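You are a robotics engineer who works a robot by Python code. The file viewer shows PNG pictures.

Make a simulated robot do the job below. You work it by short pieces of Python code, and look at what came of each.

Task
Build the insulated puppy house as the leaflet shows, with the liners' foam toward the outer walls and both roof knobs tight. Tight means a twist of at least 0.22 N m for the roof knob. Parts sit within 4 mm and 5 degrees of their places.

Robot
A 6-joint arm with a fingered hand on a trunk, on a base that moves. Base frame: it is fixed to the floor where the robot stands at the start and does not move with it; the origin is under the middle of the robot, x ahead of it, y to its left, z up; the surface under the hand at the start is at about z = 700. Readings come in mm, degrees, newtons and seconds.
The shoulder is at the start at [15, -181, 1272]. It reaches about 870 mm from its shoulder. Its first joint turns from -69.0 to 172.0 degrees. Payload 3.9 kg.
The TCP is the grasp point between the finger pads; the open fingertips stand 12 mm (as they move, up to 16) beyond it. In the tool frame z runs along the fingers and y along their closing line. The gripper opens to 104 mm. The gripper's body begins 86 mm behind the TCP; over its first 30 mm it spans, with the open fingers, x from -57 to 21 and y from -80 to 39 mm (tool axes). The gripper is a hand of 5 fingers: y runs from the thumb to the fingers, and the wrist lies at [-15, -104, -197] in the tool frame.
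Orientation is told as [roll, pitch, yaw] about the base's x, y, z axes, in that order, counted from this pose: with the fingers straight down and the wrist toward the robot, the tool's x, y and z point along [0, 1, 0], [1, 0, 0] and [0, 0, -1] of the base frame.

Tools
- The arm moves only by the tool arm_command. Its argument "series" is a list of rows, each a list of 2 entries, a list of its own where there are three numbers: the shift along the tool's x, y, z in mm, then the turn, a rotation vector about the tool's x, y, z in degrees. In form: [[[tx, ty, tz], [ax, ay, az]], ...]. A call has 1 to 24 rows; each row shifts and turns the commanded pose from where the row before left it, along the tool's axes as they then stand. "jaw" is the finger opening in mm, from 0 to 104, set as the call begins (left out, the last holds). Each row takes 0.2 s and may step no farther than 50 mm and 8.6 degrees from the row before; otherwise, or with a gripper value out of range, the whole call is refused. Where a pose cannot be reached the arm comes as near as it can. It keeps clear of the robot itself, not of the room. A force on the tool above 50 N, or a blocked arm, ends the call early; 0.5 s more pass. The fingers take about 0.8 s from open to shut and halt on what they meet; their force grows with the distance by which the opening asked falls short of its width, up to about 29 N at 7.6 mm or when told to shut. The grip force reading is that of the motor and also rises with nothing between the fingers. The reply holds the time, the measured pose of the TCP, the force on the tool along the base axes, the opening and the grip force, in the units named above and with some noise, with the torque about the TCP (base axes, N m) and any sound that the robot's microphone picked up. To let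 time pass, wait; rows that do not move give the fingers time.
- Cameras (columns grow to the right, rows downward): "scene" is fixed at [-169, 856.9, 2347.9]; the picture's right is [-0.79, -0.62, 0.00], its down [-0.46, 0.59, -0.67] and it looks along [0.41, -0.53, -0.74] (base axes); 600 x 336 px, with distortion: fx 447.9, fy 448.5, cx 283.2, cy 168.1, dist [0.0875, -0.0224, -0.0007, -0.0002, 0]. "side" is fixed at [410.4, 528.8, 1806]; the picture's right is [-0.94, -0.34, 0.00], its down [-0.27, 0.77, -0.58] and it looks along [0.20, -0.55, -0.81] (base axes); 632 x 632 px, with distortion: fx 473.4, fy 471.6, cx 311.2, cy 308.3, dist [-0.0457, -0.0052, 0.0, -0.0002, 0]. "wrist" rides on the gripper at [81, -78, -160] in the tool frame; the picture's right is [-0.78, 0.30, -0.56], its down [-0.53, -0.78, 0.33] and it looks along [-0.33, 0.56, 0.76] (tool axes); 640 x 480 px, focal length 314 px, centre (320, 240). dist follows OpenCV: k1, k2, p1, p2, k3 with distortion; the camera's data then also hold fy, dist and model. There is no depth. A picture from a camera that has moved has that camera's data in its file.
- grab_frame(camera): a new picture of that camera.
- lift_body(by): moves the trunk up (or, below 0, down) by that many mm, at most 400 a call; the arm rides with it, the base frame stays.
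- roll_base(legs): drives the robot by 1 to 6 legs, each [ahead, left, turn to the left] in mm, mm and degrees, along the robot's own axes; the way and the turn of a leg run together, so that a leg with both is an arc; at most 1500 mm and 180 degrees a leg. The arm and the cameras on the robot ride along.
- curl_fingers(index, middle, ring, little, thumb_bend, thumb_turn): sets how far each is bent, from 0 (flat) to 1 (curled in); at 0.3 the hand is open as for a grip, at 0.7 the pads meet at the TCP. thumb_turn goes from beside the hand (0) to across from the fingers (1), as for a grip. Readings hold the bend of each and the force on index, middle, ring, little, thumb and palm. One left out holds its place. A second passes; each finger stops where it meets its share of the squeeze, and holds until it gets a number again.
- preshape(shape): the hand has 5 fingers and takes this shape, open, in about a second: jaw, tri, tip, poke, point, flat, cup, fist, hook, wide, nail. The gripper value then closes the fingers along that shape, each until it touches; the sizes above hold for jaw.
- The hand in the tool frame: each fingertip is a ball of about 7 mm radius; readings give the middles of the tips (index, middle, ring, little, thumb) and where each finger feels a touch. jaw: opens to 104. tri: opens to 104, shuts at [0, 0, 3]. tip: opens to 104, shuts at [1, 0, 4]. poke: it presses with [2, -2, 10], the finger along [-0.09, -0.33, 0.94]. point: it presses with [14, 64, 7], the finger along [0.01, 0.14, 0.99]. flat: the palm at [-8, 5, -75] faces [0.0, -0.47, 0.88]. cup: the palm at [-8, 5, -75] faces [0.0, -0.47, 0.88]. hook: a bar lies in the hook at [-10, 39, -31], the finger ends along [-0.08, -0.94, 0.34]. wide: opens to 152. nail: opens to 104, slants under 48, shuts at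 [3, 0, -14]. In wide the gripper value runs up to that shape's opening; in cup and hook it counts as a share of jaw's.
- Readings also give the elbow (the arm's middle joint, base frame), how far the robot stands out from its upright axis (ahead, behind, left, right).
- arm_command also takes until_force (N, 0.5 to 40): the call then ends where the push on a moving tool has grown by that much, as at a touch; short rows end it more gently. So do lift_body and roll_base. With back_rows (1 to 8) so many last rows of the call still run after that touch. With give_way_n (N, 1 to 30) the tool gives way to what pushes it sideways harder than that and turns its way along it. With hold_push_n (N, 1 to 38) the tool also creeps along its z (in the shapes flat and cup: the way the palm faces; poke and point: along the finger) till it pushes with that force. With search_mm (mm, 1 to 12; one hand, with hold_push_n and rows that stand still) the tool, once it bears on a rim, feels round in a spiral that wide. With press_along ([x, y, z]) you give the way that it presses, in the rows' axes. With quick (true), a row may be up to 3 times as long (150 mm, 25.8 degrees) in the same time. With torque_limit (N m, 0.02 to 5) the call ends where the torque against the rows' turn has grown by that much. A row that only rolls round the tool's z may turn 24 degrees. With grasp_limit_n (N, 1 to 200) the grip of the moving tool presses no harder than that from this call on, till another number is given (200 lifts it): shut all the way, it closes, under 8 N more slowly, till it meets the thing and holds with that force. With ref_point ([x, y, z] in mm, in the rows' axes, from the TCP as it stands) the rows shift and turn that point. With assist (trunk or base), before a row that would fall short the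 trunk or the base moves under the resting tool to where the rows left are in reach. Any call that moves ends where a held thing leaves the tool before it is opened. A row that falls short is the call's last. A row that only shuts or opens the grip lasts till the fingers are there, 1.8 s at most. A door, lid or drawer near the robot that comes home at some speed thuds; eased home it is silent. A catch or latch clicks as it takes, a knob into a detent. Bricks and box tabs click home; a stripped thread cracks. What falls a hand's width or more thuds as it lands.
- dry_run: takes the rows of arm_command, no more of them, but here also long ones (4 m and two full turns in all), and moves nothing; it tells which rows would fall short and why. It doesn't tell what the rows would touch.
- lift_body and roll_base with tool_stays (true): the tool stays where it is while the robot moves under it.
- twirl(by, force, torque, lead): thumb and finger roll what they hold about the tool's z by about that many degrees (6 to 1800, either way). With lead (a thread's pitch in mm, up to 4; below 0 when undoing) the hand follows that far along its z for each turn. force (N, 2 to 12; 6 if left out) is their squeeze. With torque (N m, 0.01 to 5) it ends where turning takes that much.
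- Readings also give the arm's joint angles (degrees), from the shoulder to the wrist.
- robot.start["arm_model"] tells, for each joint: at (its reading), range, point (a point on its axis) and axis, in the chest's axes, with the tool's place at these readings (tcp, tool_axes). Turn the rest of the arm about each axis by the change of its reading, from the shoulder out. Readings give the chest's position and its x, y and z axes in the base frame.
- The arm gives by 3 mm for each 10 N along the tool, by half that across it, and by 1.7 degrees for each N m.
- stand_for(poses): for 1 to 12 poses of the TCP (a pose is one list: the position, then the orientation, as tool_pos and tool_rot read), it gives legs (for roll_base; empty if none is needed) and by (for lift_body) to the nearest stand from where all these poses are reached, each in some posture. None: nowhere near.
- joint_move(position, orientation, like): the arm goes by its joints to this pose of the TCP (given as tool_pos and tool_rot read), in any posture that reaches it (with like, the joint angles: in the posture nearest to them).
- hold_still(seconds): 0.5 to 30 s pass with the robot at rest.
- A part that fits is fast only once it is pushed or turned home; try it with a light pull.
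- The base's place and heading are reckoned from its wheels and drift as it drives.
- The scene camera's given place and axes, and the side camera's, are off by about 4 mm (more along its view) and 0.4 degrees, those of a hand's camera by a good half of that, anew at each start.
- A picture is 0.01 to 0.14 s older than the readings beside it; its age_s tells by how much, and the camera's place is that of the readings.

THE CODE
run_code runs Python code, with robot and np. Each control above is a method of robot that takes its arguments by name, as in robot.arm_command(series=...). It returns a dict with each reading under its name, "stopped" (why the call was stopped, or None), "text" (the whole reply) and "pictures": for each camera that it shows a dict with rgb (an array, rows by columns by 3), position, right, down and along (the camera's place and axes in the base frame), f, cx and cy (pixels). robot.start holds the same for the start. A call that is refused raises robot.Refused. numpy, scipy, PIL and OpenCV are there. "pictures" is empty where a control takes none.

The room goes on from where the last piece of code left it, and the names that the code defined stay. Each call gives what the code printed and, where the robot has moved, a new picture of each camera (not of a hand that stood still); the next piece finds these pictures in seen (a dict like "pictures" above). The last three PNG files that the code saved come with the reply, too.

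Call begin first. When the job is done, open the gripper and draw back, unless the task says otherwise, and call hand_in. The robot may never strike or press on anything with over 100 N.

Request:
begin()

```text
The code runs in /workdir/runs/start0.
time_s: 0.0
tool_pos: [518.8, -485.0, 1066.4]
tool_rot: [0.0, -0.1, 0.0]
wrist_force: [0.1, -0.4, 0.1]
moment: [-0.03, 0.01, -0.02]
opening: 103.5
grasp_force: 0.0
shape: jaw
bend: [0.3, 0.3, 0.3, 0.3, 0.3, 0.97]
finger forces: [0.0, 0.1, 0.0, 0.0, 0.0, 0.0]
fingertips: [[5.5, 58.0, 3.6], [-10.6, 59.6, 4.1], [-27.9, 59.9, -0.6], [-43.1, 57.6, -18.5], [-0.1, -59.8, 1.8]]
joint angles: [-32.1, 126.4, 0.0, 96.5, 109.0, -16.8, 18.4]
elbow: [148.6, -448.1, 1419.8]
trunk travel left (down, up): [-375.0, 82.0]
robot x, y, heading: [0.9, -0.9, -0.0]
stands out: [594.0, 285.0, 285.0, 547.0]
chest position: [-27.4, 3.5, 1271.7]
chest axes: [[0.9999, 0.0, -0.0164], [0.0, 1.0, -0.0026], [0.0164, 0.0026, 0.9999]]
at 0 s; pictures: scene, wrist, side
```

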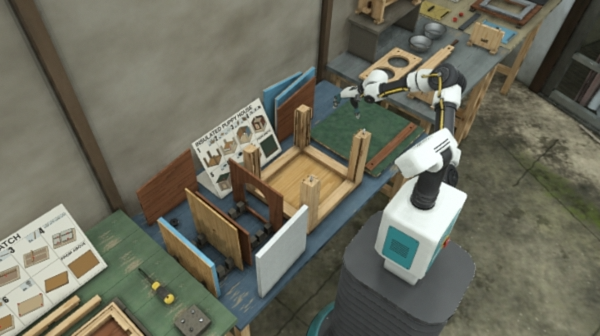

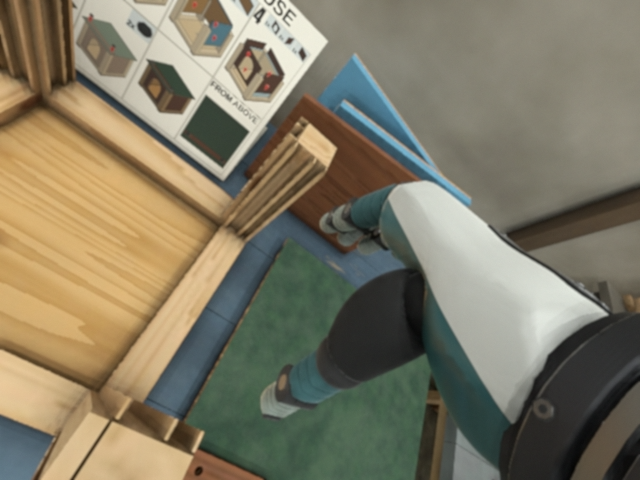

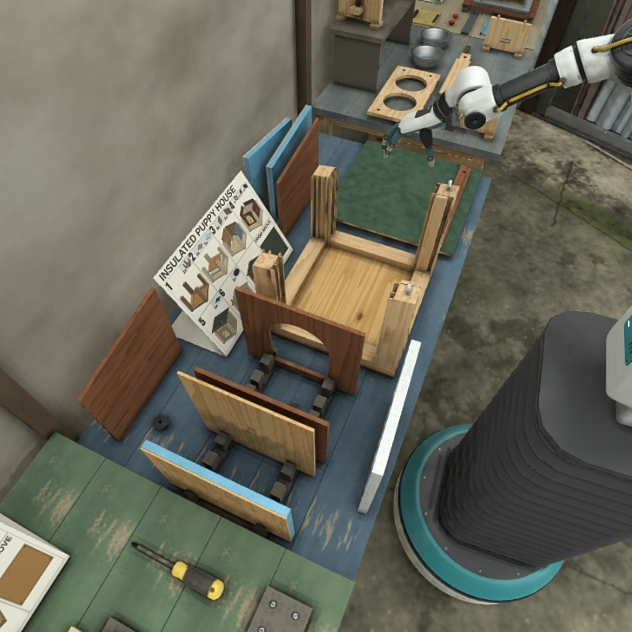

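```python
from PIL import Image
import cv2, json
print(robot.start.keys())
for k,v in robot.start['pictures'].items():
    print(k, {a:(b if a!='rgb' else b.shape) for a,b in v.items()})
print(robot.start['arm_model'])
print(robot.start['text'])
def up(img, box=None, s=3, name='a.png'):
    im=Image.fromarray(img)
    if box: im=im.crop(box)
    im=im.resize((int(im.width*s),int(im.height*s)),Image.LANCZOS); im.save(name)
P=robot.start['pictures']
up(P['side']['rgb'],(60,80,520,580),2.6,'a.png')
up(P['scene']['rgb'],(120,50,440,320),4,'b.png')
up(P['wrist']['rgb'],(40,0,360,200),4,'c.png')
```

```text
dict_keys(['stopped', 'text', 'time_s', 'tool_pos', 'tool_rot', 'wrist_force', 'moment', 'opening', 'grasp_force', 'shape', 'bend', 'finger forces', 'fingertips', 'joint angles', 'elbow', 'trunk travel left (down, up)', 'robot x, y, heading', 'stands out', 'chest position', 'chest axes', 'pictures', 'arm_model'])
scene {'position': array([-169. ,  856.9, 2347.9]), 'right': array([-0.7873, -0.6165,  0.    ]), 'down': array([-0.459 ,  0.5862, -0.6676]), 'along': array([ 0.4116, -0.5256, -0.7445]), 'f': 447.9, 'cx': 283.2, 'cy': 168.1, 'fy': 448.5, 'dist': array([ 0.0875, -0.0224, -0.0007, -0.0002,  0.    ]), 'model': 'radial', 'age_s': 0.099, 'rgb': (336, 600, 3)}
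wrist {'position': array([ 439.3, -404.5, 1227.6]), 'right': array([ 0.2955, -0.7754,  0.5581]), 'down': array([-0.7769, -0.535 , -0.332 ]), 'along': array([ 0.556 , -0.3354, -0.7605]), 'f': 313.6, 'cx': 320.0, 'cy': 240.0, 'age_s': 0.089, 'rgb': (480, 640, 3)}
side {'position': array([ 410.4,  528.8, 1806. ]), 'right': array([-0.9418, -0.3362,  0.    ]), 'down': array([-0.2736,  0.7666, -0.581 ]), 'along': array([ 0.1953, -0.5471, -0.8139]), 'f': 473.4, 'cx': 311.2, 'cy': 308.3, 'fy': 471.6, 'dist': array([-0.0457, -0.0052,  0.    , -0.0002,  0.    ]), 'model': 'radial', 'age_s': 0.102, 'rgb': (632, 632, 3)}
{'at': [-32.11, 126.43, 0.0, 96.51, 109.04, -16.77, 18.37], 'range': [[-66.0, 170.0], [-23.0, 147.0], [0.0, 0.0], [2.0, 144.0], [-164.0, 164.0], [-115.0, 115.0], [-172.0, 172.0]], 'point': [[43.5, -114.9, 0.0], [43.5, -184.6, -0.1], [74.9, -264.6, 49.5], [173.7, -451.2, 149.4], [263.9, -466.1, 105.5], [445.0, -505.7, -3.7], [478.7, -505.5, -47.2]], 'axis': [[0.0, -1.0, -0.0026], [-0.8455, -0.0014, 0.5339], [0.0, 0.0, 0.0], [0.4295, 0.5921, 0.6818], [0.8042, 0.0927, -0.5871], [0.2483, -0.9499, 0.1901], [0.6141, 0.0026, -0.7892]], 'slides': [False, False, False, False, False, False, False], 'tcp': [552.5, -490.0, -199.3], 'tool_axes': [[0.0005, 1.0, 0.0036], [0.9999, -0.0006, 0.0155], [0.0155, 0.0036, -0.9999]]}
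time_s: 0.0
tool_pos: [518.8, -485.0, 1066.4]
tool_rot: [0.0, -0.1, 0.0]
wrist_force: [0.1, -0.4, 0.1]
moment: [-0.03, 0.01, -0.02]
opening: 103.5
grasp_force: 0.0
shape: jaw
bend: [0.3, 0.3, 0.3, 0.3, 0.3, 0.97]
finger forces: [0.0, 0.1, 0.0, 0.0, 0.0, 0.0]
fingertips: [[5.5, 58.0, 3.6], [-10.6, 59.6, 4.1], [-27.9, 59.9, -0.6], [-43.1, 57.6, -18.5], [-0.1, -59.8, 1.8]]
joint angles: [-32.1, 126.4, 0.0, 96.5, 109.0, -16.8, 18.4]
elbow: [148.6, -448.1, 1419.8]
trunk travel left (down, up): [-375.0, 82.0]
robot x, y, heading: [0.9, -0.9, -0.0]
stands out: [594.0, 285.0, 285.0, 547.0]
chest position: [-27.4, 3.5, 1271.7]
chest axes: [[0.9999, 0.0, -0.0164], [0.0, 1.0, -0.0026], [0.0164, 0.0026, 0.9999]]
at 0 s; pictures: a.png, b.png, c.png
```

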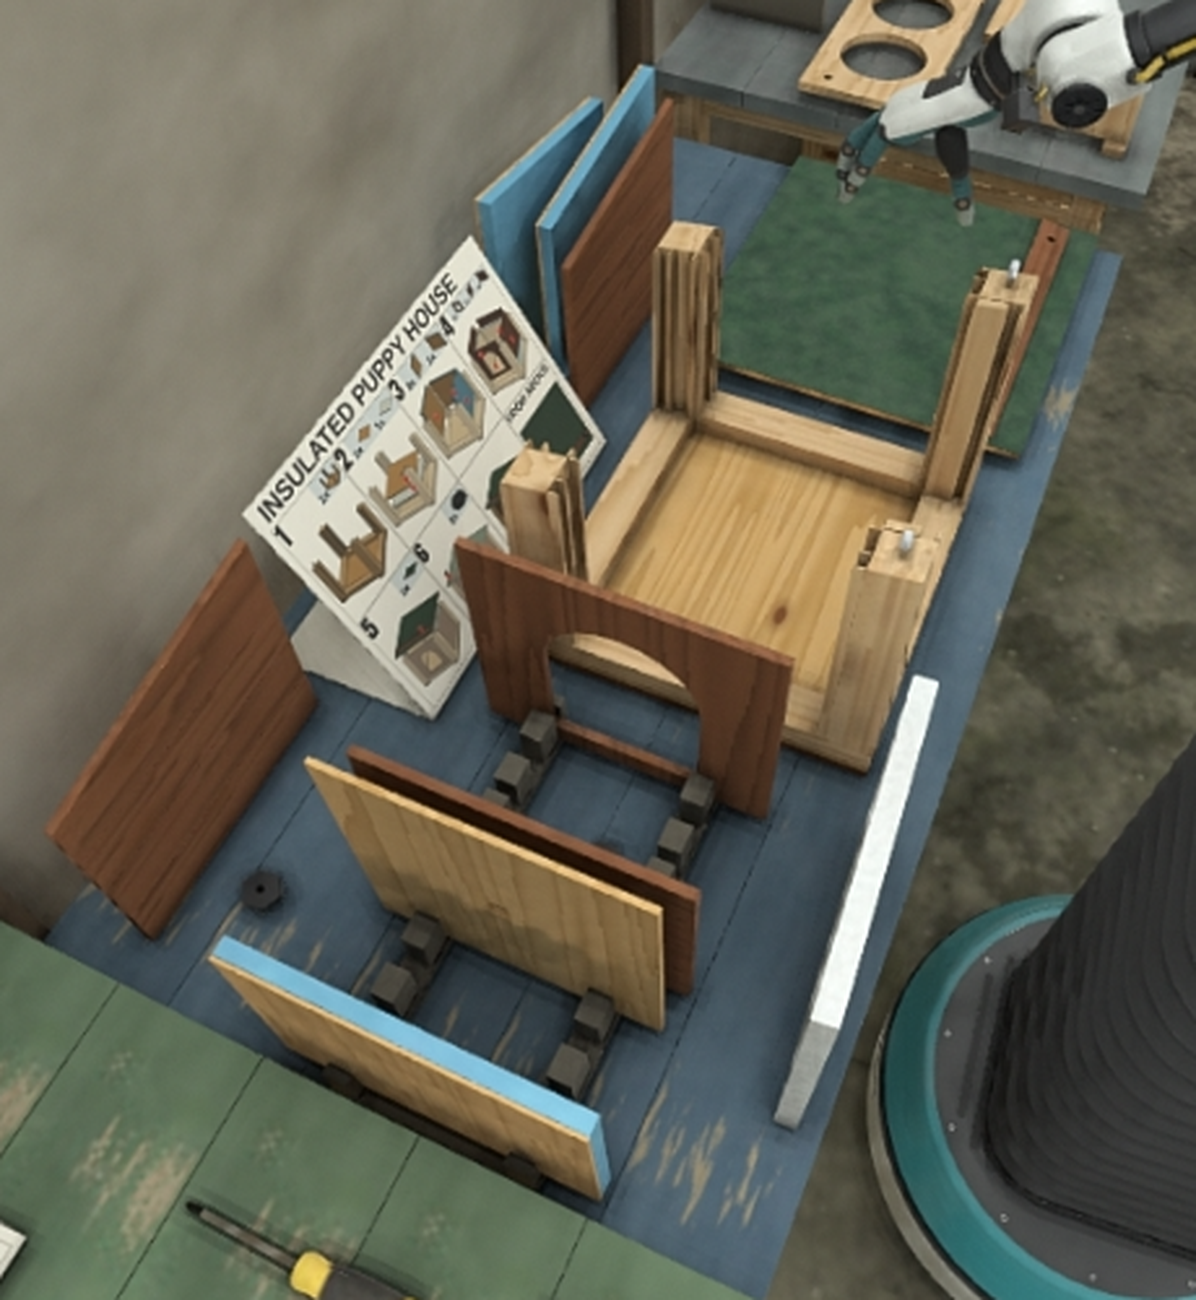

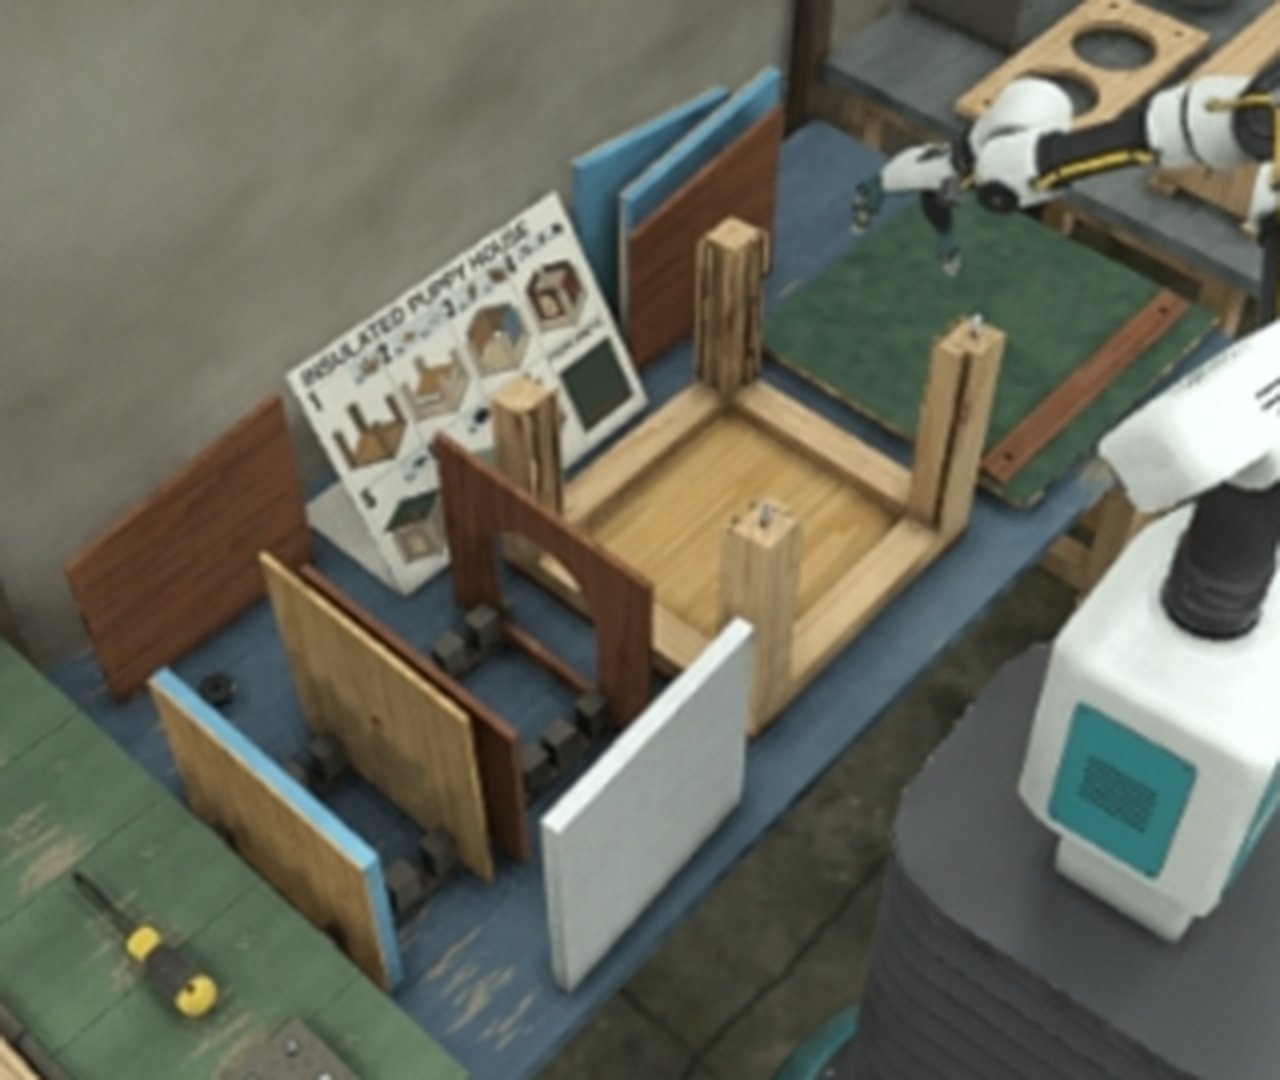

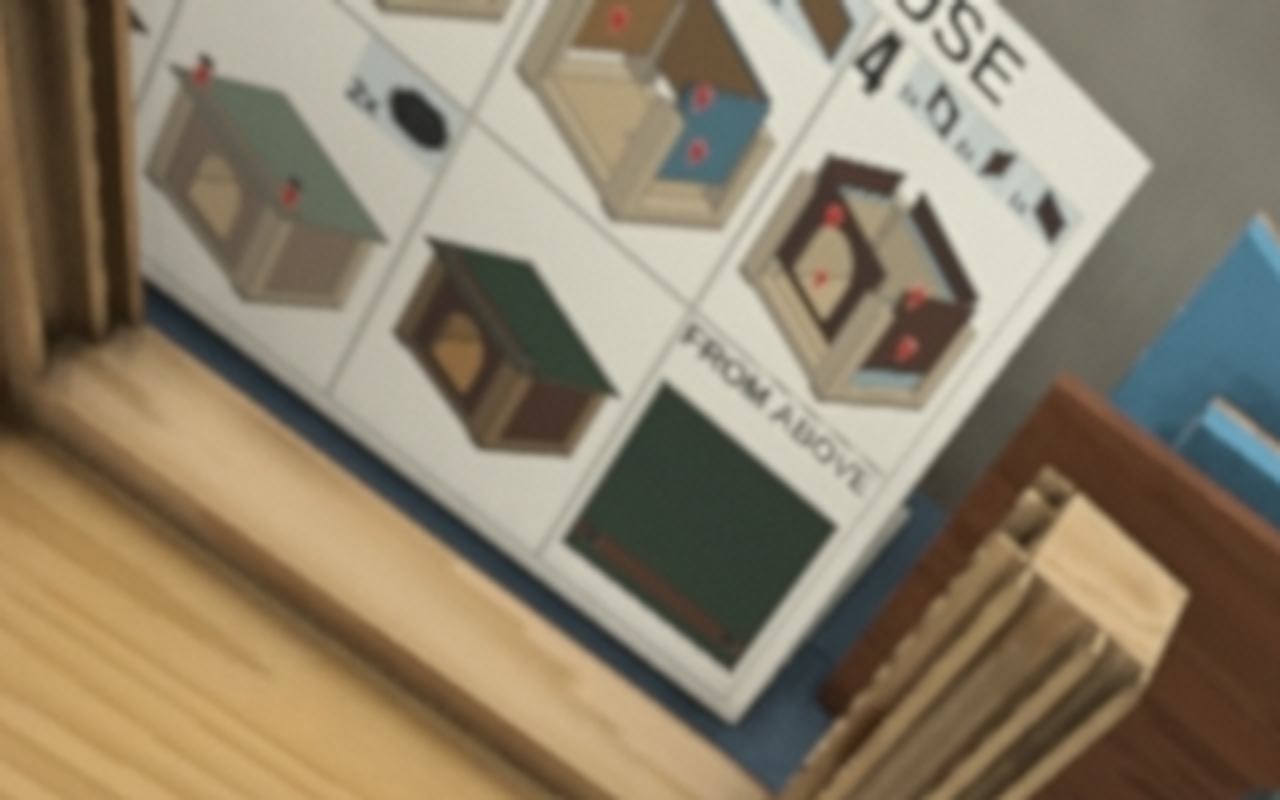

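```python
import time
from scipy.spatial.transform import Rotation as Rot
from PIL import ImageDraw
np.set_printoptions(precision=1,suppress=True,linewidth=160)
R0=np.array([[0,1,0],[1,0,0],[0,0,-1.]]).T
def rpy2R(r): return Rot.from_euler('xyz',r,degrees=True).as_matrix()@R0
def R2rpy(R): return Rot.from_matrix(R@R0.T).as_euler('xyz',degrees=True)
def camK(c):
    K=np.array([[c['f'],0,c['cx']],[0,c.get('fy',c['f']),c['cy']],[0,0,1.]])
    d=np.array(c.get('dist',np.zeros(5)),float)
    Rc=np.array([c['right'],c['down'],c['along']],float)
    return K,d,Rc,np.array(c['position'],float)
def ray(c,uv):
    K,d,Rc,p=camK(c)
    n=cv2.undistortPoints(np.array([[uv]],float),K,d)[0,0]
    v=Rc.T@np.array([n[0],n[1],1]); return p,v/np.linalg.norm(v)
def proj(c,X):
    K,d,Rc,p=camK(c); X=np.atleast_2d(np.array(X,float))
    Y=(X-p)@Rc.T
    return cv2.projectPoints(Y,np.zeros(3),np.zeros(3),K,d)[0][:,0]
def onz(c,uv,z):
    p,v=ray(c,uv); return p+v*(z-p[2])/v[2]
def onplane(c,uv,p0,n):
    p,v=ray(c,uv); n=np.array(n,float); return p+v*((np.array(p0)-p)@n)/(v@n)
def tri(*obs):
    A=np.zeros((3,3));b=np.zeros(3);rs=[]
    for c,uv in obs:
        p,v=ray(c,uv);M=np.eye(3)-np.outer(v,v);A+=M;b+=M@p;rs.append((p,M))
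    X=np.linalg.solve(A,b)
    return X,np.array([np.linalg.norm(M@(X-p)) for p,M in rs])
S0=P['side'];C0=P['scene'];W0=P['wrist']
sa=lambda x,y:(60+x/2.6-.5,80+y/2.6-.5)
sb=lambda x,y:(120+x/4-.5,50+y/4-.5)
for n,a,b in [('stud R',(1014,262),(977,318)),('stud L',(906,535),(765,507)),('post backR',(688,236),(733,232)),('post backL',(537,466),(527,392)),
 ('leaf TL',(243,514),(287,374)),('leaf TR',(472,237),(555,193)),('leaf BR',(606,441),(648,402)),('leaf BL',(433,717),(405,592)),
 ('knob',(262,888),(218,686)),('foam top1',(927,680),(742,623)),('foam top2',(825,1022),(553,826)),('foam bot',(787,1125),(563,988)),
 ('door1',(458,541),(437,436)),('door2',(793,660),(652,585)),('door3',(768,817),(648,720)),
 ('brownL1',(246,541),(279,396)),('brownL2',(48,830),(68,568)),('brownL3',(152,937),(115,700)),
 ('ply1',(307,759),(263,553)),('ply2',(662,908),(468,715)),('ply3',(663,1030),(491,880)),
 ('br1',(350,748),(305,568)),('br2',(698,890),(517,735)),
 ('lin1',(217,947),(158,676)),('lin2',(596,1124),(370,862)),
 ('roofhole',(1051,239),(1163,311)),('roofc',(1018,457),(1030,502)),
 ('bR1',(672,100),(781,106)),('bR2',(565,266),(631,232)),('l21',(647,67),(772,70)),('l22',(545,224),(627,197)),('l31',(595,100),(722,89)),('l32',(484,201),(579,163))]:
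    print(n,*tri((S0,sa(*a)),(C0,sb(*b))))
```

```text
stud R [ 401.9 -406.2 1088.1] [1.9 1.9]
stud L [ 424.5  -68.8 1084.5] [2.1 2.1]
post backR [ 709.8 -406.8 1037.2] [0.9 0.9]
post backL [ 732.4  -81.6 1032.7] [1.2 1.2]
leaf TL [ 905.8   77.8 1079. ] [3.2 3.2]
leaf TR [ 908.1 -334.7 1038. ] [1.5 1.5]
leaf BR [ 778.4 -340.2  780.8] [2.3 2.3]
leaf BL [807.   53.3 782.1] [5.5 5.5]
knob [888.8 255.5 756.6] [7.4 7.4]
foam top1 [ 380.8   22.8 1039.1] [3.6 3.6]
foam top2 [ 386.6  282.  1020.6] [4. 4.]
foam bot [385.5 283.9 730.6] [6.1 6.1]
door1 [ 751.6   28.9 1050.7] [4.3 4.3]
door2 [ 478.9   30.9 1026.5] [3.7 3.7]
door3 [472.5  54.2 823.6] [4.9 4.9]
brownL1 [ 886.5  104.9 1083.6] [5. 5.]
brownL2 [987.  319.  941.2] [7.1 7.1]
brownL3 [968.3 328.2 741.9] [10.1 10.1]
ply1 [ 767.1  242.8 1060.5] [5.3 5.3]
ply2 [ 505.4  254.5 1046. ] [4.1 4.1]
ply3 [505.4 251.  757. ] [5.6 5.6]
br1 [776.5 194.6 985.2] [5.8 5.8]
br2 [495.2 206.7 969.7] [5.4 5.4]
lin1 [805.2 358.8 959.8] [6.9 6.9]
lin2 [508.1 380.7 968.9] [7.1 7.1]
roofhole [ 360.7 -863.3  786.1] [2.4 2.4]
roofc [ 336.1 -499.3  759.4] [1.5 1.5]
bR1 [ 805.7 -634.8 1029.4] [1.5 1.5]
bR2 [ 828.2 -372.3  996.1] [2.4 2.4]
l21 [ 851.6 -680.  1034.8] [1.9 1.9]
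l22 [ 864.1 -409.8 1008.2] [0.2 0.2]
l31 [ 904.5 -650.4  999.9] [2.2 2.2]
l32 [ 924.9 -397.7 1032.6] [2.1 2.1]
at 0 s; pictures: none, as the robot has not moved
```

```python
class St: pass
G=St(); G.r=robot.start
def upd(r):
    if 'tool_pos' in r: G.r=r
    return r
def pose(r=None):
    r=r or G.r
    return np.array(r['tool_pos'],float), rpy2R(r['tool_rot'])
_p,_R=pose()
CAM_R=np.array([W0['right'],W0['down'],W0['along']])@_R   # rows in tool axes
CAM_P=_R.T@(W0['position']-_p)
print(CAM_R,CAM_P)
G.cp,G.cR=pose()
def rows_between(p0,Ra,p1,Rb,step=45,ang=8,n=None):
    rv=Rot.from_matrix(Ra.T@Rb).as_rotvec()
    if n is None: n=max(1,int(np.ceil(np.linalg.norm(p1-p0)/step-1e-9)),int(np.ceil(np.degrees(np.linalg.norm(rv))/ang-1e-9)))
    rows=[];Rk=Ra
    for k in range(n):
        rows.append([list(map(float,Rk.T@((p1-p0)/n))),list(map(float,np.degrees(rv/n)))])
        Rk=Rk@Rot.from_rotvec(rv/n).as_matrix()
    return rows
def brief(r=None):
    r=r or G.r
    print('t',r.get('time_s'),'pos',r['tool_pos'],'rot',r['tool_rot'],'F',r['wrist_force'],'M',r['moment'],'open',r['opening'],'gf',r['grasp_force'],'ff',r['finger forces'],'J',r['joint angles'],'| stop:',r['stopped'])
def toR(o):
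    o=np.array(o,float)
    return o if o.shape==(3,3) else rpy2R(o)
def dry(p,o=None):
    p0,Ra=pose(); Rb=Ra if o is None else toR(o)
    rv=Rot.from_matrix(Ra.T@Rb).as_rotvec()
    n=min(24,max(1,int(np.linalg.norm(np.array(p)-p0)/45)+1,int(np.degrees(np.linalg.norm(rv))/8)+1))
    r=robot.dry_run(series=rows_between(p0,Ra,np.array(p,float),Rb,n=n))
    print(r['text']); return r
def RZ(a): return Rot.from_euler('z',a,degrees=True).as_matrix()
def RY(a): return Rot.from_euler('y',a,degrees=True).as_matrix()
def RX(a): return Rot.from_euler('x',a,degrees=True).as_matrix()
Rv=RY(-15)@RZ(31)@R0
pv=np.array([600,-190,1260])-Rv@CAM_P
print(pv,R2rpy(Rv))
dry(pv,Rv)
```

```text
[[-0.8  0.3 -0.6]
 [-0.5 -0.8  0.3]
 [-0.3  0.6  0.8]] [  80.5  -79.2 -161.3]
[ 747.4 -218.2 1132.5] [ -7.9 -12.8  31.9]
would fall short: row 2, 3, 4, 5, 6, 7, 8 (row 2: joint 2, 4 at its end (1 is at the shoulder); short by 22.0 mm and 2.0 degrees; another posture of the arm reaches the last pose; with assist the robot looks for a place from which the rows are in reach)
fingertips at the last pose, as now bent (base frame): [[795.0, -185.0, 1142.0], [805.0, -199.0, 1143.0], [812.0, -213.0, 1149.0], [813.0, -227.0, 1169.0], [701.0, -250.0, 1118.0]]
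at 0 s; pictures: scene, wrist, side
```

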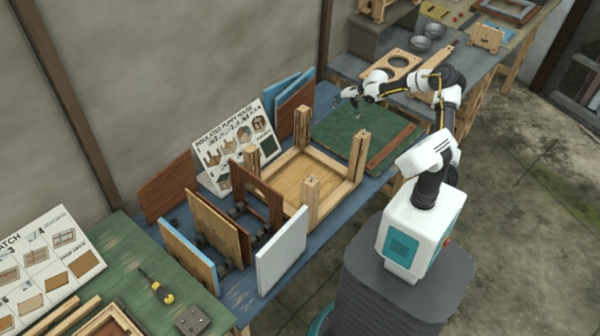

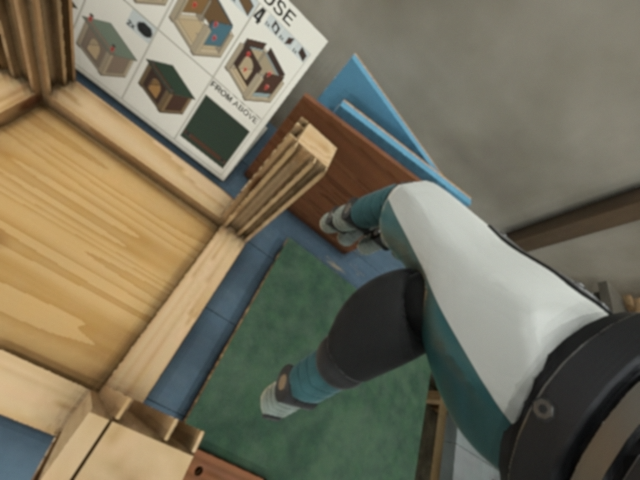

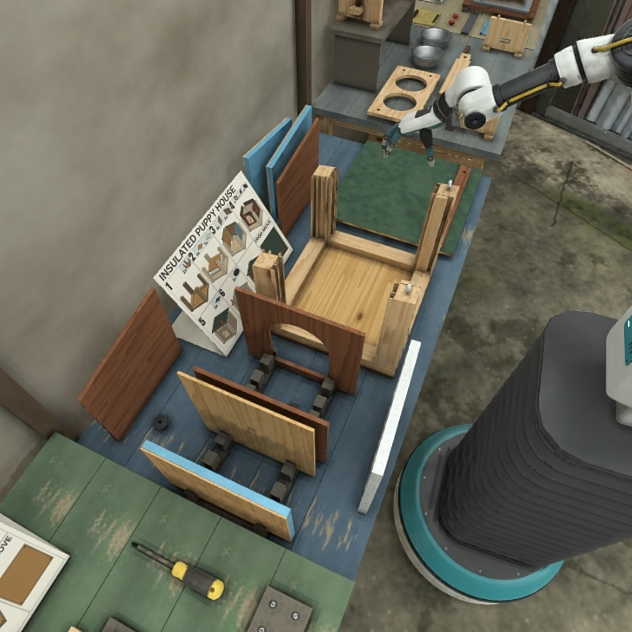

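```python
AM=robot.start['arm_model']
q0=np.array(AM['at']);QR=np.array(AM['range']);PT=np.array(AM['point']);AX=np.array(AM['axis'])
AX=np.array([a/np.linalg.norm(a) if np.linalg.norm(a)>0 else a for a in AX])
TC=np.array(AM['tcp']);TA=np.array(AM['tool_axes']).T
u,_,vt=np.linalg.svd(TA);TA=u@vt
IDX=[0,1,3,4,5,6]
def rodr(a,t):
    K=np.array([[0,-a[2],a[1]],[a[2],0,-a[0]],[-a[1],a[0],0]])
    return np.eye(3)+np.sin(t)*K+(1-np.cos(t))*K@K
def fk(q,full=False):
    R=np.eye(3);t=np.zeros(3);ps=[];ax=[]
    for i in IDX:
        ps.append(R@PT[i]+t);ax.append(R@AX[i])
        Ri=rodr(AX[i],np.radians(q[i]-q0[i]))
        t=R@(PT[i]-Ri@PT[i])+t;R=R@Ri
    p=R@TC+t;Rt=R@TA
    return (p,Rt,np.array(ps),np.array(ax)) if full else (p,Rt)
def chest(r=None):
    r=r or G.r
    return np.array(r['chest position'],float),np.array(r['chest axes'],float).T
def ik(p,R,q,ch=None,it=60,lim=True):
    cp,cR=ch or chest()
    pl=cR.T@(np.array(p)-cp);Rl=cR.T@R
    q=np.array(q,float)
    for k in range(it):
        pp,Rr,ps,ax=fk(q,True)
        e=np.r_[(pl-pp)/300,Rot.from_matrix(Rl@Rr.T).as_rotvec()]
        if np.linalg.norm(e)<1e-4:break
        J=np.vstack([np.cross(ax,pp-ps).T/300,ax.T])
        dq=J.T@np.linalg.solve(J@J.T+1e-4*np.eye(6),e)
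        m=np.abs(dq).max()
        if m>0.35:dq*=0.35/m
        q[IDX]+=np.degrees(dq)
        if lim:q=np.clip(q,QR[:,0],QR[:,1])
    return q,np.linalg.norm(e)
def margin(q): return min(min(q[i]-QR[i,0],QR[i,1]-q[i]) for i in IDX)
rng=np.random.default_rng(0)
def allik(p,R,ch=None,n=30):
    out=[]
    for k in range(n):
        q,e=ik(p,R,rng.uniform(QR[:,0],QR[:,1]),ch)
        if e<2e-3 and not any(np.abs(q-o).max()<3 for o in out): out.append(q)
    return out
cp_,cR_=chest()
pp,Rr=fk(G.r['joint angles']);print(cp_+cR_@pp,R2rpy(cR_@Rr))
def show(p,R,ch=None):
    c=ch or chest()
    for q in allik(p,R,ch):
        _,_,ps,_=fk(q,True)
        print('  q',q,'marg %.0f'%margin(q),'elbow',c[0]+c[1]@ps[2],'wrist',c[0]+c[1]@ps[4])
show(*pose())
print();show(pv,Rv)
for yaw in (0,45,90,135,180,-45,-90):
    print(yaw);show([560,-240,1050],RZ(yaw)@R0)
for i in IDX: print(i,TA.T@(PT[i]-TC),TA.T@AX[i]*10)
```

```text
[ 521.7 -487.2 1064.6] [ 0.1  0.1 -0.1]
  q [-34.6 118.1   0.   77.8 -37.6  25.3 154. ] marg 18 elbow [ 131.3 -473.  1380.5] wrist [ 413.9 -499.9 1263.4]
  q [ 31.6  50.9   0.   95.5  50.5 -86.9   4.2] marg 28 elbow [ 147.8 -437.8 1106.6] wrist [ 414.  -500.1 1263.5]
  q [  34.4   59.2    0.    74.4 -118.9   78.4  166.4] marg 6 elbow [ 134.  -465.3 1146.1] wrist [ 413.9 -499.9 1263.4]
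  q [-30.7 124.7   0.   98.  103.9 -17.8  22. ] marg 22 elbow [ 140.6 -453.2 1415.8] wrist [ 414.  -500.  1263.5]

  q [  72.7   15.6    0.    37.4 -145.1   68.5  132.7] marg 19 elbow [ 327.9 -269.9 1199.2] wrist [ 617.2 -284.8 1301.8]
  q [ 71.2   4.8   0.   51.6  23.3 -75.7 -33.7] marg 28 elbow [ 336.2 -208.9 1187.1] wrist [ 617.4 -285.  1301.8]
0
  q [  39.     2.4    0.   103.5    2.5 -104.4    0.6] marg 11 elbow [ 242.6 -195.  1028.8] wrist [ 455.6 -255.1 1247.3]
45
  q [  44.9   28.     0.    77.8 -127.8   96.9  138.3] marg 18 elbow [ 239.9 -336.5 1081.2] wrist [ 496.6 -324.4 1247.2]
  q [  43.5   15.7    0.    96.5   42.8 -107.8  -27.9] marg 7 elbow [ 252.7 -270.9 1056.1] wrist [ 496.8 -324.6 1247.2]
90
  q [  59.5   22.7    0.    49.4 -128.   114.6   89.9] marg 0 elbow [ 291.7 -308.9 1137. ] wrist [ 574.9 -344.4 1247.3]
135
180
-45
  q [  41.8   -9.8    0.    92.   -35.8 -103.    32. ] marg 12 elbow [ 251.4 -124.5 1043.8] wrist [ 475.6 -176.8 1247.3]
-90
0 [ 375.6 -506.1 -205.8] [-10.   0.  -0.]
1 [ 305.9 -506.  -206. ] [ 0.  -8.4 -5.5]
3 [  39.9 -373.4 -354.4] [ 5.9  4.4 -6.7]
4 [  24.8 -283.9 -309.1] [0.9 7.9 6. ]
5 [ -15.1 -104.4 -197.3] [-9.5  2.5 -1.9]
6 [ -15.   -71.4 -153.3] [0. 6. 8.]
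at 0 s; pictures: none, as the robot has not moved
```

```python
t0=time.time()
ch0=(np.array([-27.4,3.5,1350.]),np.eye(3))
seeds=[np.array(s,float) for s in ([-30,124,0,98,104,-18,22],[-34,118,0,78,-37,25,154],[31,51,0,95,50,-87,4],[34,59,0,74,-119,78,166],[60,10,0,60,10,-80,0],[0,100,0,60,90,-50,0],[-30,120,0,90,-60,30,-150],[120,100,0,60,-60,-60,0])]
def best(p,R,ch):
    b=-1;bq=None
    for s in seeds:
        q,e=ik(p,R,s,ch,it=25)
        if e<2e-3 and margin(q)>b: b=margin(q);bq=q
    return b,bq
for z in (1000,1350):
  for yaw in (-90,-45,0,45,90):
    print('z',z,'yaw',yaw)
    for x in (750,600,450,300):
        print('  x',x,' '.join('%4d'%best([x,y,z],RZ(yaw)@R0,ch0)[0] for y in (150,0,-150,-300,-450,-600,-750)))
print(time.time()-t0)
```

```text
z 1000 yaw -90
  x 750   -1   -1   -1   -1   -1   -1   -1
  x 600   -1   -1    4   18   28   -1   -1
  x 450   -1   -1   -1    4    6   21   -1
  x 300   -1   -1   -1    2   20   -1   41
z 1000 yaw -45
  x 750   -1   -1   -1   -1   -1   -1   -1
  x 600   -1   -1    4   23   39   27   -1
  x 450   -1   -1   -1   19   26   46   35
  x 300   -1   -1   -1    4   -1   -1   -1
z 1000 yaw 0
  x 750   -1   -1   -1   -1   -1   -1   -1
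  x 600   -1   -1   11   33   43   -1   -1
  x 450   -1   -1    1   23   35   60   -1
  x 300   -1   -1   -1   -1   -1   -1   45
z 1000 yaw 45
  x 750   -1   -1   -1   -1   -1   -1   -1
  x 600   -1    4   22   35   -1   -1   -1
  x 450   -1    0   26   37   40   24   -1
  x 300   -1   -1    8   -1   -1   -1   -1
z 1000 yaw 90
  x 750   -1   -1   -1   -1   -1   -1   -1
  x 600   -1   19   21   -1   -1   -1   -1
  x 450   -1    6    7    8    5   -1   -1
  x 300   -1   -1   14   35   32    3   -1
z 1350 yaw -90
  x 750   -1   -1   -1   -1   -1   -1   -1
  x 600   -1   -1   -1   -1    8   -1   -1
  x 450   -1   -1   -1   -1   -1   10   -1
  x 300   -1   -1   -1   -1   14   -1   30
z 1350 yaw -45
  x 750   -1   -1   -1   -1   -1   -1   -1
  x 600   -1   -1   -1    0    8   -1   -1
  x 450   -1   -1   -1   -1   12   24   -1
  x 300   -1   -1   -1    1   -1   -1   -1
z 1350 yaw 0
  x 750   -1   -1   -1   -1   -1   -1   -1
  x 600   -1   -1   -1    0   10   -1   -1
  x 450   -1   -1   -1    4   21   29   -1
  x 300   -1   -1   -1   20   -1   -1   12
z 1350 yaw 45
  x 750   -1   -1   -1   -1   -1   -1   -1
  x 600   -1    5    2    4   -1   -1   -1
  x 450   -1   -1   -1   15   25   -1   -1
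  x 300   -1   -1   10   -1   -1   12   -1
z 1350 yaw 90
  x 750   -1   -1   -1   -1   -1   -1   -1
  x 600   -1    9    0   -1   -1   -1   -1
  x 450   -1   -1   -1    5    8   -1   -1
  x 300   -1   -1    5   28    8   -1   -1
26.917499542236328
at 0 s; pictures: none, as the robot has not moved
```

```python
LOG=[]
def snd(r):
    for l in r['text'].split('\n'):
        k=l.split(':')[0].strip()
        if k not in ('time_s','tool_pos','tool_rot','wrist_force','moment','opening','grasp_force','shape','bend','finger forces','fingertips','joint angles','elbow','trunk travel left (down, up)','robot x, y, heading','stands out','chest position','chest axes') and l.strip(): print('   >>',l)
def cmd(rows,quiet=False,**kw):
    r=upd(robot.arm_command(series=rows,**kw)); 
    if not quiet: brief(r)
    snd(r); return r
def move(p,o=None,step=45,ang=8,quiet=False,**kw):
    p0,Ra=pose(); Rb=Ra if o is None else toR(o)
    rows=rows_between(p0,Ra,np.array(p,float),Rb,step,ang)
    for i in range(0,len(rows),24):
        r=cmd(rows[i:i+24],quiet=quiet,**kw)
        if r['stopped']: break
    return r
def rel(d,step=45,**kw):
    return move(pose()[0]+np.array(d,float),None,step=step,**kw)
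FR={}
def grab(name=None,cam='wrist'):
    r=robot.grab_frame(camera=cam); c=r['pictures'][cam]
    if name: FR[name]=c
    return c
def lift(by,**kw):
    r=upd(robot.lift_body(by=by,**kw));brief(r);snd(r);print('chest',r['chest position'],r['chest axes'],r['trunk travel left (down, up)']);return r
FR['w0']=W0
lift(80)
move([520,-485,1230],[0,0,0])
c=grab('w1');print({k:v for k,v in c.items() if k!='rgb'})
```

```text
t 1.6 pos [518.5, -484.3, 1145.4] rot [0.0, -0.1, -0.1] F [1.3, 0.1, 0.4] M [0.0, -0.01, -0.01] open 103.5 gf 0.1 ff [0.0, 0.1, 0.0, 0.0, 0.0, 0.0] J [-35.1, 128.7, 0.0, 94.9, 114.4, -15.3, 14.9] | stop: None
chest [-33.1, 3.6, 1351.5] [[1.0, 0.0001, 0.0025], [-0.0001, 1.0, -0.0026], [-0.0025, 0.0026, 1.0]] [-455.0, 2.0]
t 3.4 pos [524.0, -488.1, 1231.2] rot [-0.1, -0.2, 0.0] F [0.2, -0.4, -0.7] M [-0.01, 0.02, 0.0] open 103.6 gf 0.1 ff [0.1, 0.0, 0.1, 0.1, 0.0, 0.0] J [-28.2, 135.2, 0.0, 87.8, 138.2, -26.4, -3.4] | stop: None
   >> joints allow a turn about the tool's z of: [0.0, 0.0]
{'position': array([ 446.6, -406.9, 1391.7]), 'right': array([ 0.3, -0.8,  0.6]), 'down': array([-0.8, -0.5, -0.3]), 'along': array([ 0.6, -0.3, -0.8]), 'f': 313.6, 'cx': 320.0, 'cy': 240.0, 'age_s': 0.075}
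at 3 s; pictures: scene, wrist, side
```

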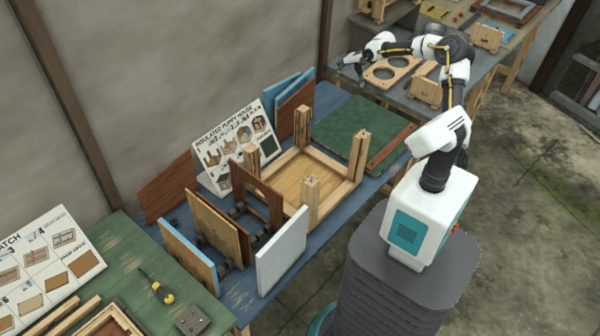

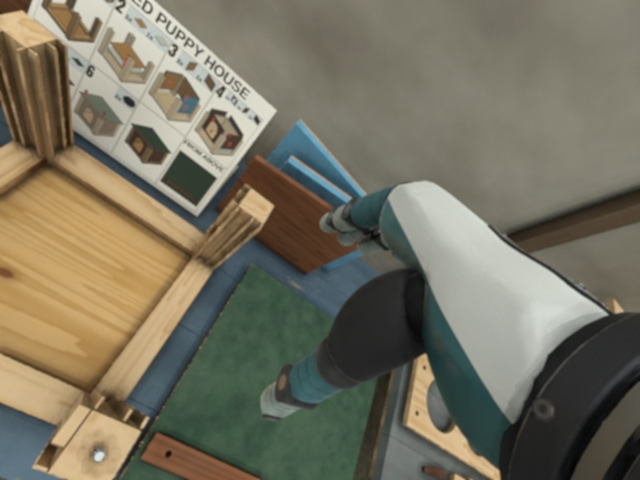

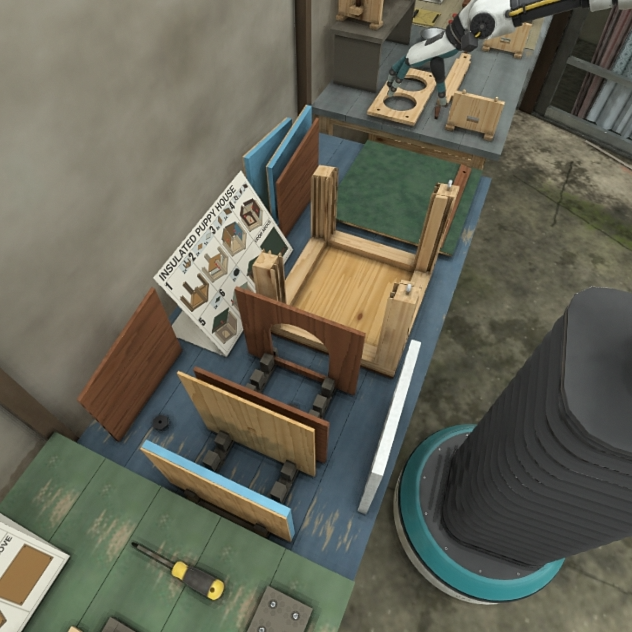

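```python
def campose(cpos,R): return np.array(cpos,float)-R@CAM_P
for cpos,R in [([600,-200,1290],RY(-15)@RZ(10)@R0),([620,-200,1260],RY(-20)@RZ(0)@R0),([620,-200,1220],RY(-25)@RZ(0)@R0),([520,-200,1400],RY(0)@RZ(0)@R0)]:
    p=campose(cpos,R);print(p,R2rpy(R));show(p,R)
```

```text
[ 730.6 -265.5 1158. ] [ -2.7 -14.8  10.3]
  q [ 58.2   6.5   0.   62.   13.3 -69.3 -13.6] marg 30 elbow [ 305.5 -218.3 1203.8] wrist [ 582.7 -298.5 1322.6]
  q [  59.    19.1    0.    52.4 -151.9   63.6  155.9] marg 12 elbow [ 293.7 -289.2 1216.3] wrist [ 582.6 -298.3 1322.5]
[ 749.6 -280.5 1135.5] [  0. -20.   0.]
  q [ 55.5   5.9   0.   58.8   7.  -57.5  -3.6] marg 29 elbow [ 298.6 -215.  1190. ] wrist [ 584.  -295.6 1285.1]
  q [  56.1   18.8    0.    51.6 -156.3   53.2  165.5] marg 6 elbow [ 287.1 -287.2 1201.9] wrist [ 583.9 -295.4 1285. ]
[ 760.  -280.5 1107.3] [  0. -25.   0.]
  q [ 52.3   5.9   0.   56.9   7.9 -47.4  -4.3] marg 29 elbow [ 289.  -214.6 1173.9] wrist [ 581.9 -295.6 1241.9]
  q [  53.    18.3    0.    48.7 -152.7   42.5  162.2] marg 10 elbow [ 279.1 -284.6 1186.2] wrist [ 581.9 -295.4 1241.8]
[ 599.2 -280.5 1238.7] [0. 0. 0.]
  q [  57.4    8.3    0.    88.9    8.3 -109.3   -0.2] marg 6 elbow [ 302.2 -228.7 1200.3] wrist [ 494.8 -295.6 1435.9]
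at 3 s; pictures: none, as the robot has not moved
```

```python
def jm(p,o,like=None):
    R=toR(o)
    kw={} if like is None else {'like':[float(x) for x in like]}
    r=upd(robot.joint_move(position=[float(x) for x in p],orientation=[float(x) for x in R2rpy(R)],**kw));brief(r);snd(r);return r
try:
    jm([700,-280,1260],[0,-20,0],[70,6,0,65,7,-75,-3])
except robot.Refused as e: print(e)
c=grab('w2')
```

```text
it found no way there; nothing moved
at 3 s; pictures: scene, wrist, side
```

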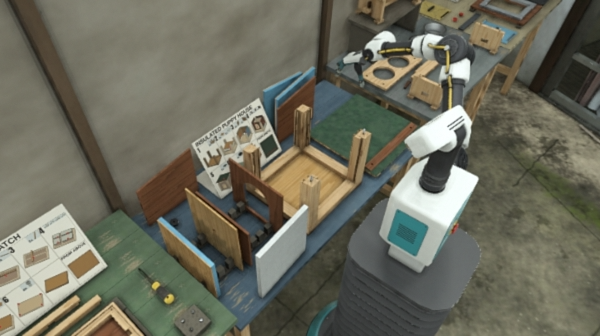

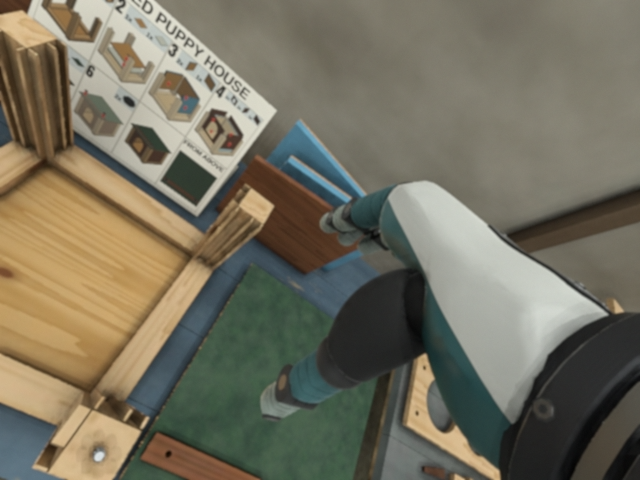

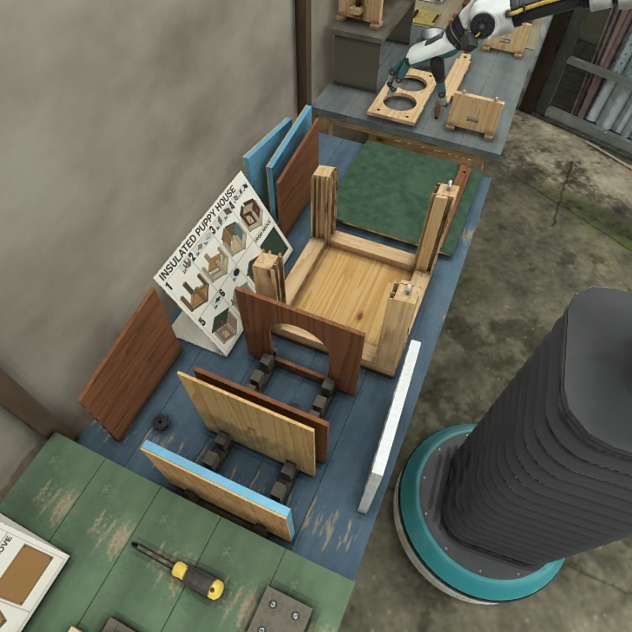

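```python
def jac(q):
    pp,Rr,ps,ax=fk(q,True)
    return np.vstack([np.cross(ax,pp-ps).T/300,ax.T])
def jline(qa,qb,n=10,ch=None):
    c=ch or chest()
    for s in np.linspace(0,1,n+1):
        q=np.array(qa)*(1-s)+np.array(qb)*s
        pp,Rr,ps,ax=fk(q,True)
        print(q,'tcp',c[0]+c[1]@pp,'rpy',R2rpy(c[1]@Rr),'el',c[0]+c[1]@ps[2],'det %.3f'%np.linalg.det(jac(q)))
qa=np.array(G.r['joint angles'])
qb,e=ik([700,-280,1260],rpy2R([0,-20,0]),[70,6,0,65,7,-75,-3]);print(e)
jline(qa,qb)
print()
for q in allik(*pose()): print(q,np.linalg.det(jac(q)))
```

```text
2.5952519990966695e-07
[-28.2 135.2   0.   87.8 138.2 -26.4  -3.4] tcp [ 529.  -490.  1228.4] rpy [-0.1  0.   0. ] el [ 147.8 -413.9 1544.5] det 0.269
[-19.5 122.4   0.   86.8 125.1 -31.8  -3.2] tcp [ 502.6 -549.3 1239.7] rpy [-0.4 -3.5 -0.9] el [  97.7 -460.2 1508.9] det 0.250
[-10.7 109.6   0.   85.8 112.  -37.2  -3. ] tcp [ 480.6 -593.8 1230.4] rpy [-0.4 -6.6 -2. ] el [  60.5 -492.5 1455.2] det 0.191
[ -2.   96.8   0.   84.8  98.9 -42.5  -2.8] tcp [ 470.3 -620.3 1205.7] rpy [-0.1 -9.1 -3.2] el [  41.7 -509.4 1389.7] det 0.078
[  6.8  84.    0.   83.8  85.8 -47.9  -2.6] tcp [ 476.2 -626.7 1173.5] rpy [  0.5 -11.2  -4.2] el [  44.2 -509.9 1320.7] det -0.093
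[ 15.5  71.2   0.   82.8  72.7 -53.3  -2.5] tcp [ 499.8 -612.  1143. ] rpy [  1.3 -12.9  -4.9] el [  67.7 -494.  1256.7] det -0.311
[ 24.2  58.4   0.   81.8  59.6 -58.7  -2.3] tcp [ 538.7 -576.7 1123.4] rpy [  2.1 -14.2  -5.1] el [ 108.9 -462.5 1205.7] det -0.557
[ 33.   45.5   0.   80.9  46.5 -64.   -2.1] tcp [ 586.9 -522.4 1122.3] rpy [  2.5 -15.4  -4.6] el [ 161.5 -417.  1173.5] det -0.807
[ 41.7  32.7   0.   79.9  33.4 -69.4  -1.9] tcp [ 636.3 -452.2 1144.5] rpy [  2.5 -16.7  -3.6] el [ 217.8 -359.8 1163.8] det -1.040
[ 50.5  19.9   0.   78.9  20.3 -74.8  -1.7] tcp [ 677.1 -369.9 1191.3] rpy [  1.7 -18.2  -2. ] el [ 269.2 -293.6 1176.6] det -1.240
[ 59.2   7.1   0.   77.9   7.2 -80.2  -1.5] tcp [ 700. -280. 1260.] rpy [ -0. -20.   0.] el [ 307.6 -221.8 1209.1] det -1.394

[  47.3   46.3    0.    90.2   46.3 -100.2    0. ] -0.7473711125601652
[-26.  133.5   0.   90.3 132.9 -26.5   0.6] 0.25542562693843934
[-28.6 122.3   0.   73.1 -36.2  35.9 155.3] -0.6462321649024186
[  49.8   55.9    0.    70.4 -126.2   91.2  163.8] 1.015454279772579
at 3 s; pictures: none, as the robot has not moved
```

```python
def track(path,q=None,ch=None,verbose=False):
    # path: list of (p,R); follows straight pieces, returns min margin, min |det|, list of q
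    c=ch or chest(); q=np.array(G.r['joint angles'] if q is None else q,float)
    pp,Rr=fk(q);p0=c[0]+c[1]@pp;Ra=c[1]@Rr
    qs=[];mm=999;md=9;ok=True
    for p1,Rb in path:
        p1=np.array(p1,float);Rb=toR(Rb)
        rv=Rot.from_matrix(Ra.T@Rb).as_rotvec()
        n=max(1,int(np.linalg.norm(p1-p0)/40)+1,int(np.degrees(np.linalg.norm(rv))/8)+1)
        for k in range(1,n+1):
            q,e=ik(p0+(p1-p0)*k/n,Ra@Rot.from_rotvec(rv*k/n).as_matrix(),q,c,it=20)
            if e>3e-3: ok=False
            qs.append(q);mm=min(mm,margin(q));md=min(md,abs(np.linalg.det(jac(q))))
        if verbose:
            _,_,ps,_=fk(q,True);print('   ',p1,'q',q,'ok',ok,'marg %.0f det %.2f'%(mm,md),'el',c[0]+c[1]@ps[2],'wr',c[0]+c[1]@ps[4])
        p0,Ra=p1,Rb
    return ok,mm,md,qs
qm,e=ik([520,-610,1200],rpy2R([0,-14,0]),[20,71,0,83,73,-60,-2]);print(qm,e)
jline(qa,qm,4)
track([([700,-280,1230],[0,-20,0]),([750,-280,1140],[0,-20,0])],qm,verbose=True)
try:
    jm([520,-610,1200],[0,-14,0],qm)
except robot.Refused as e: print(e)
```

```text
[ 34.3  64.    0.   77.2  68.1 -68.1 -12.4] 7.36007355339546e-07
[-28.2 135.2   0.   87.8 138.2 -26.4  -3.4] tcp [ 529.  -490.  1228.4] rpy [-0.1  0.   0. ] el [ 147.8 -413.9 1544.5] det 0.269
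[-12.6 117.4   0.   85.1 120.7 -36.8  -5.7] tcp [ 489.7 -576.4 1265.1] rpy [-1.5 -5.9 -0.5] el [  72.8 -474.5 1493.8] det 0.257
[  3.1  99.6   0.   82.5 103.2 -47.2  -7.9] tcp [ 463.  -631.  1255.2] rpy [ -1.8 -10.1  -1.4] el [  37.3 -507.  1408.4] det 0.119
[ 18.7  81.8   0.   79.8  85.6 -57.6 -10.2] tcp [ 471.9 -643.6 1222.2] rpy [ -1.  -12.7  -1.6] el [  53.8 -508.3 1316.5] det -0.150
[ 34.3  64.    0.   77.2  68.1 -68.1 -12.4] tcp [ 520. -610. 1200.] rpy [ -0. -14.   0.] el [ 116.9 -478.1 1248.6] det -0.500
    [ 700. -280. 1230.] q [ 55.5   7.2   0.   78.7   7.4 -77.3  -1.4] ok True marg 30 det 0.57 el [ 297.9 -222.2 1190.5] wr [ 534.4 -295.1 1379.7]
    [ 750. -280. 1140.] q [ 56.    5.9   0.   58.9   7.  -58.   -3.6] ok True marg 29 det 0.57 el [ 299.8 -214.8 1192.1] wr [ 584.3 -295.1 1289.7]
t 6.8 pos [521.8, -609.2, 1201.1] rot [-0.1, -14.1, 0.0] F [0.5, -0.7, -0.1] M [0.0, 0.02, 0.02] open 103.6 gf 0.1 ff [0.1, 0.0, 0.0, 0.1, 0.0, 0.0] J [36.7, 62.0, 0.0, 75.0, 66.2, -69.2, -14.0] | stop: None
at 7 s; pictures: scene, wrist, side
```

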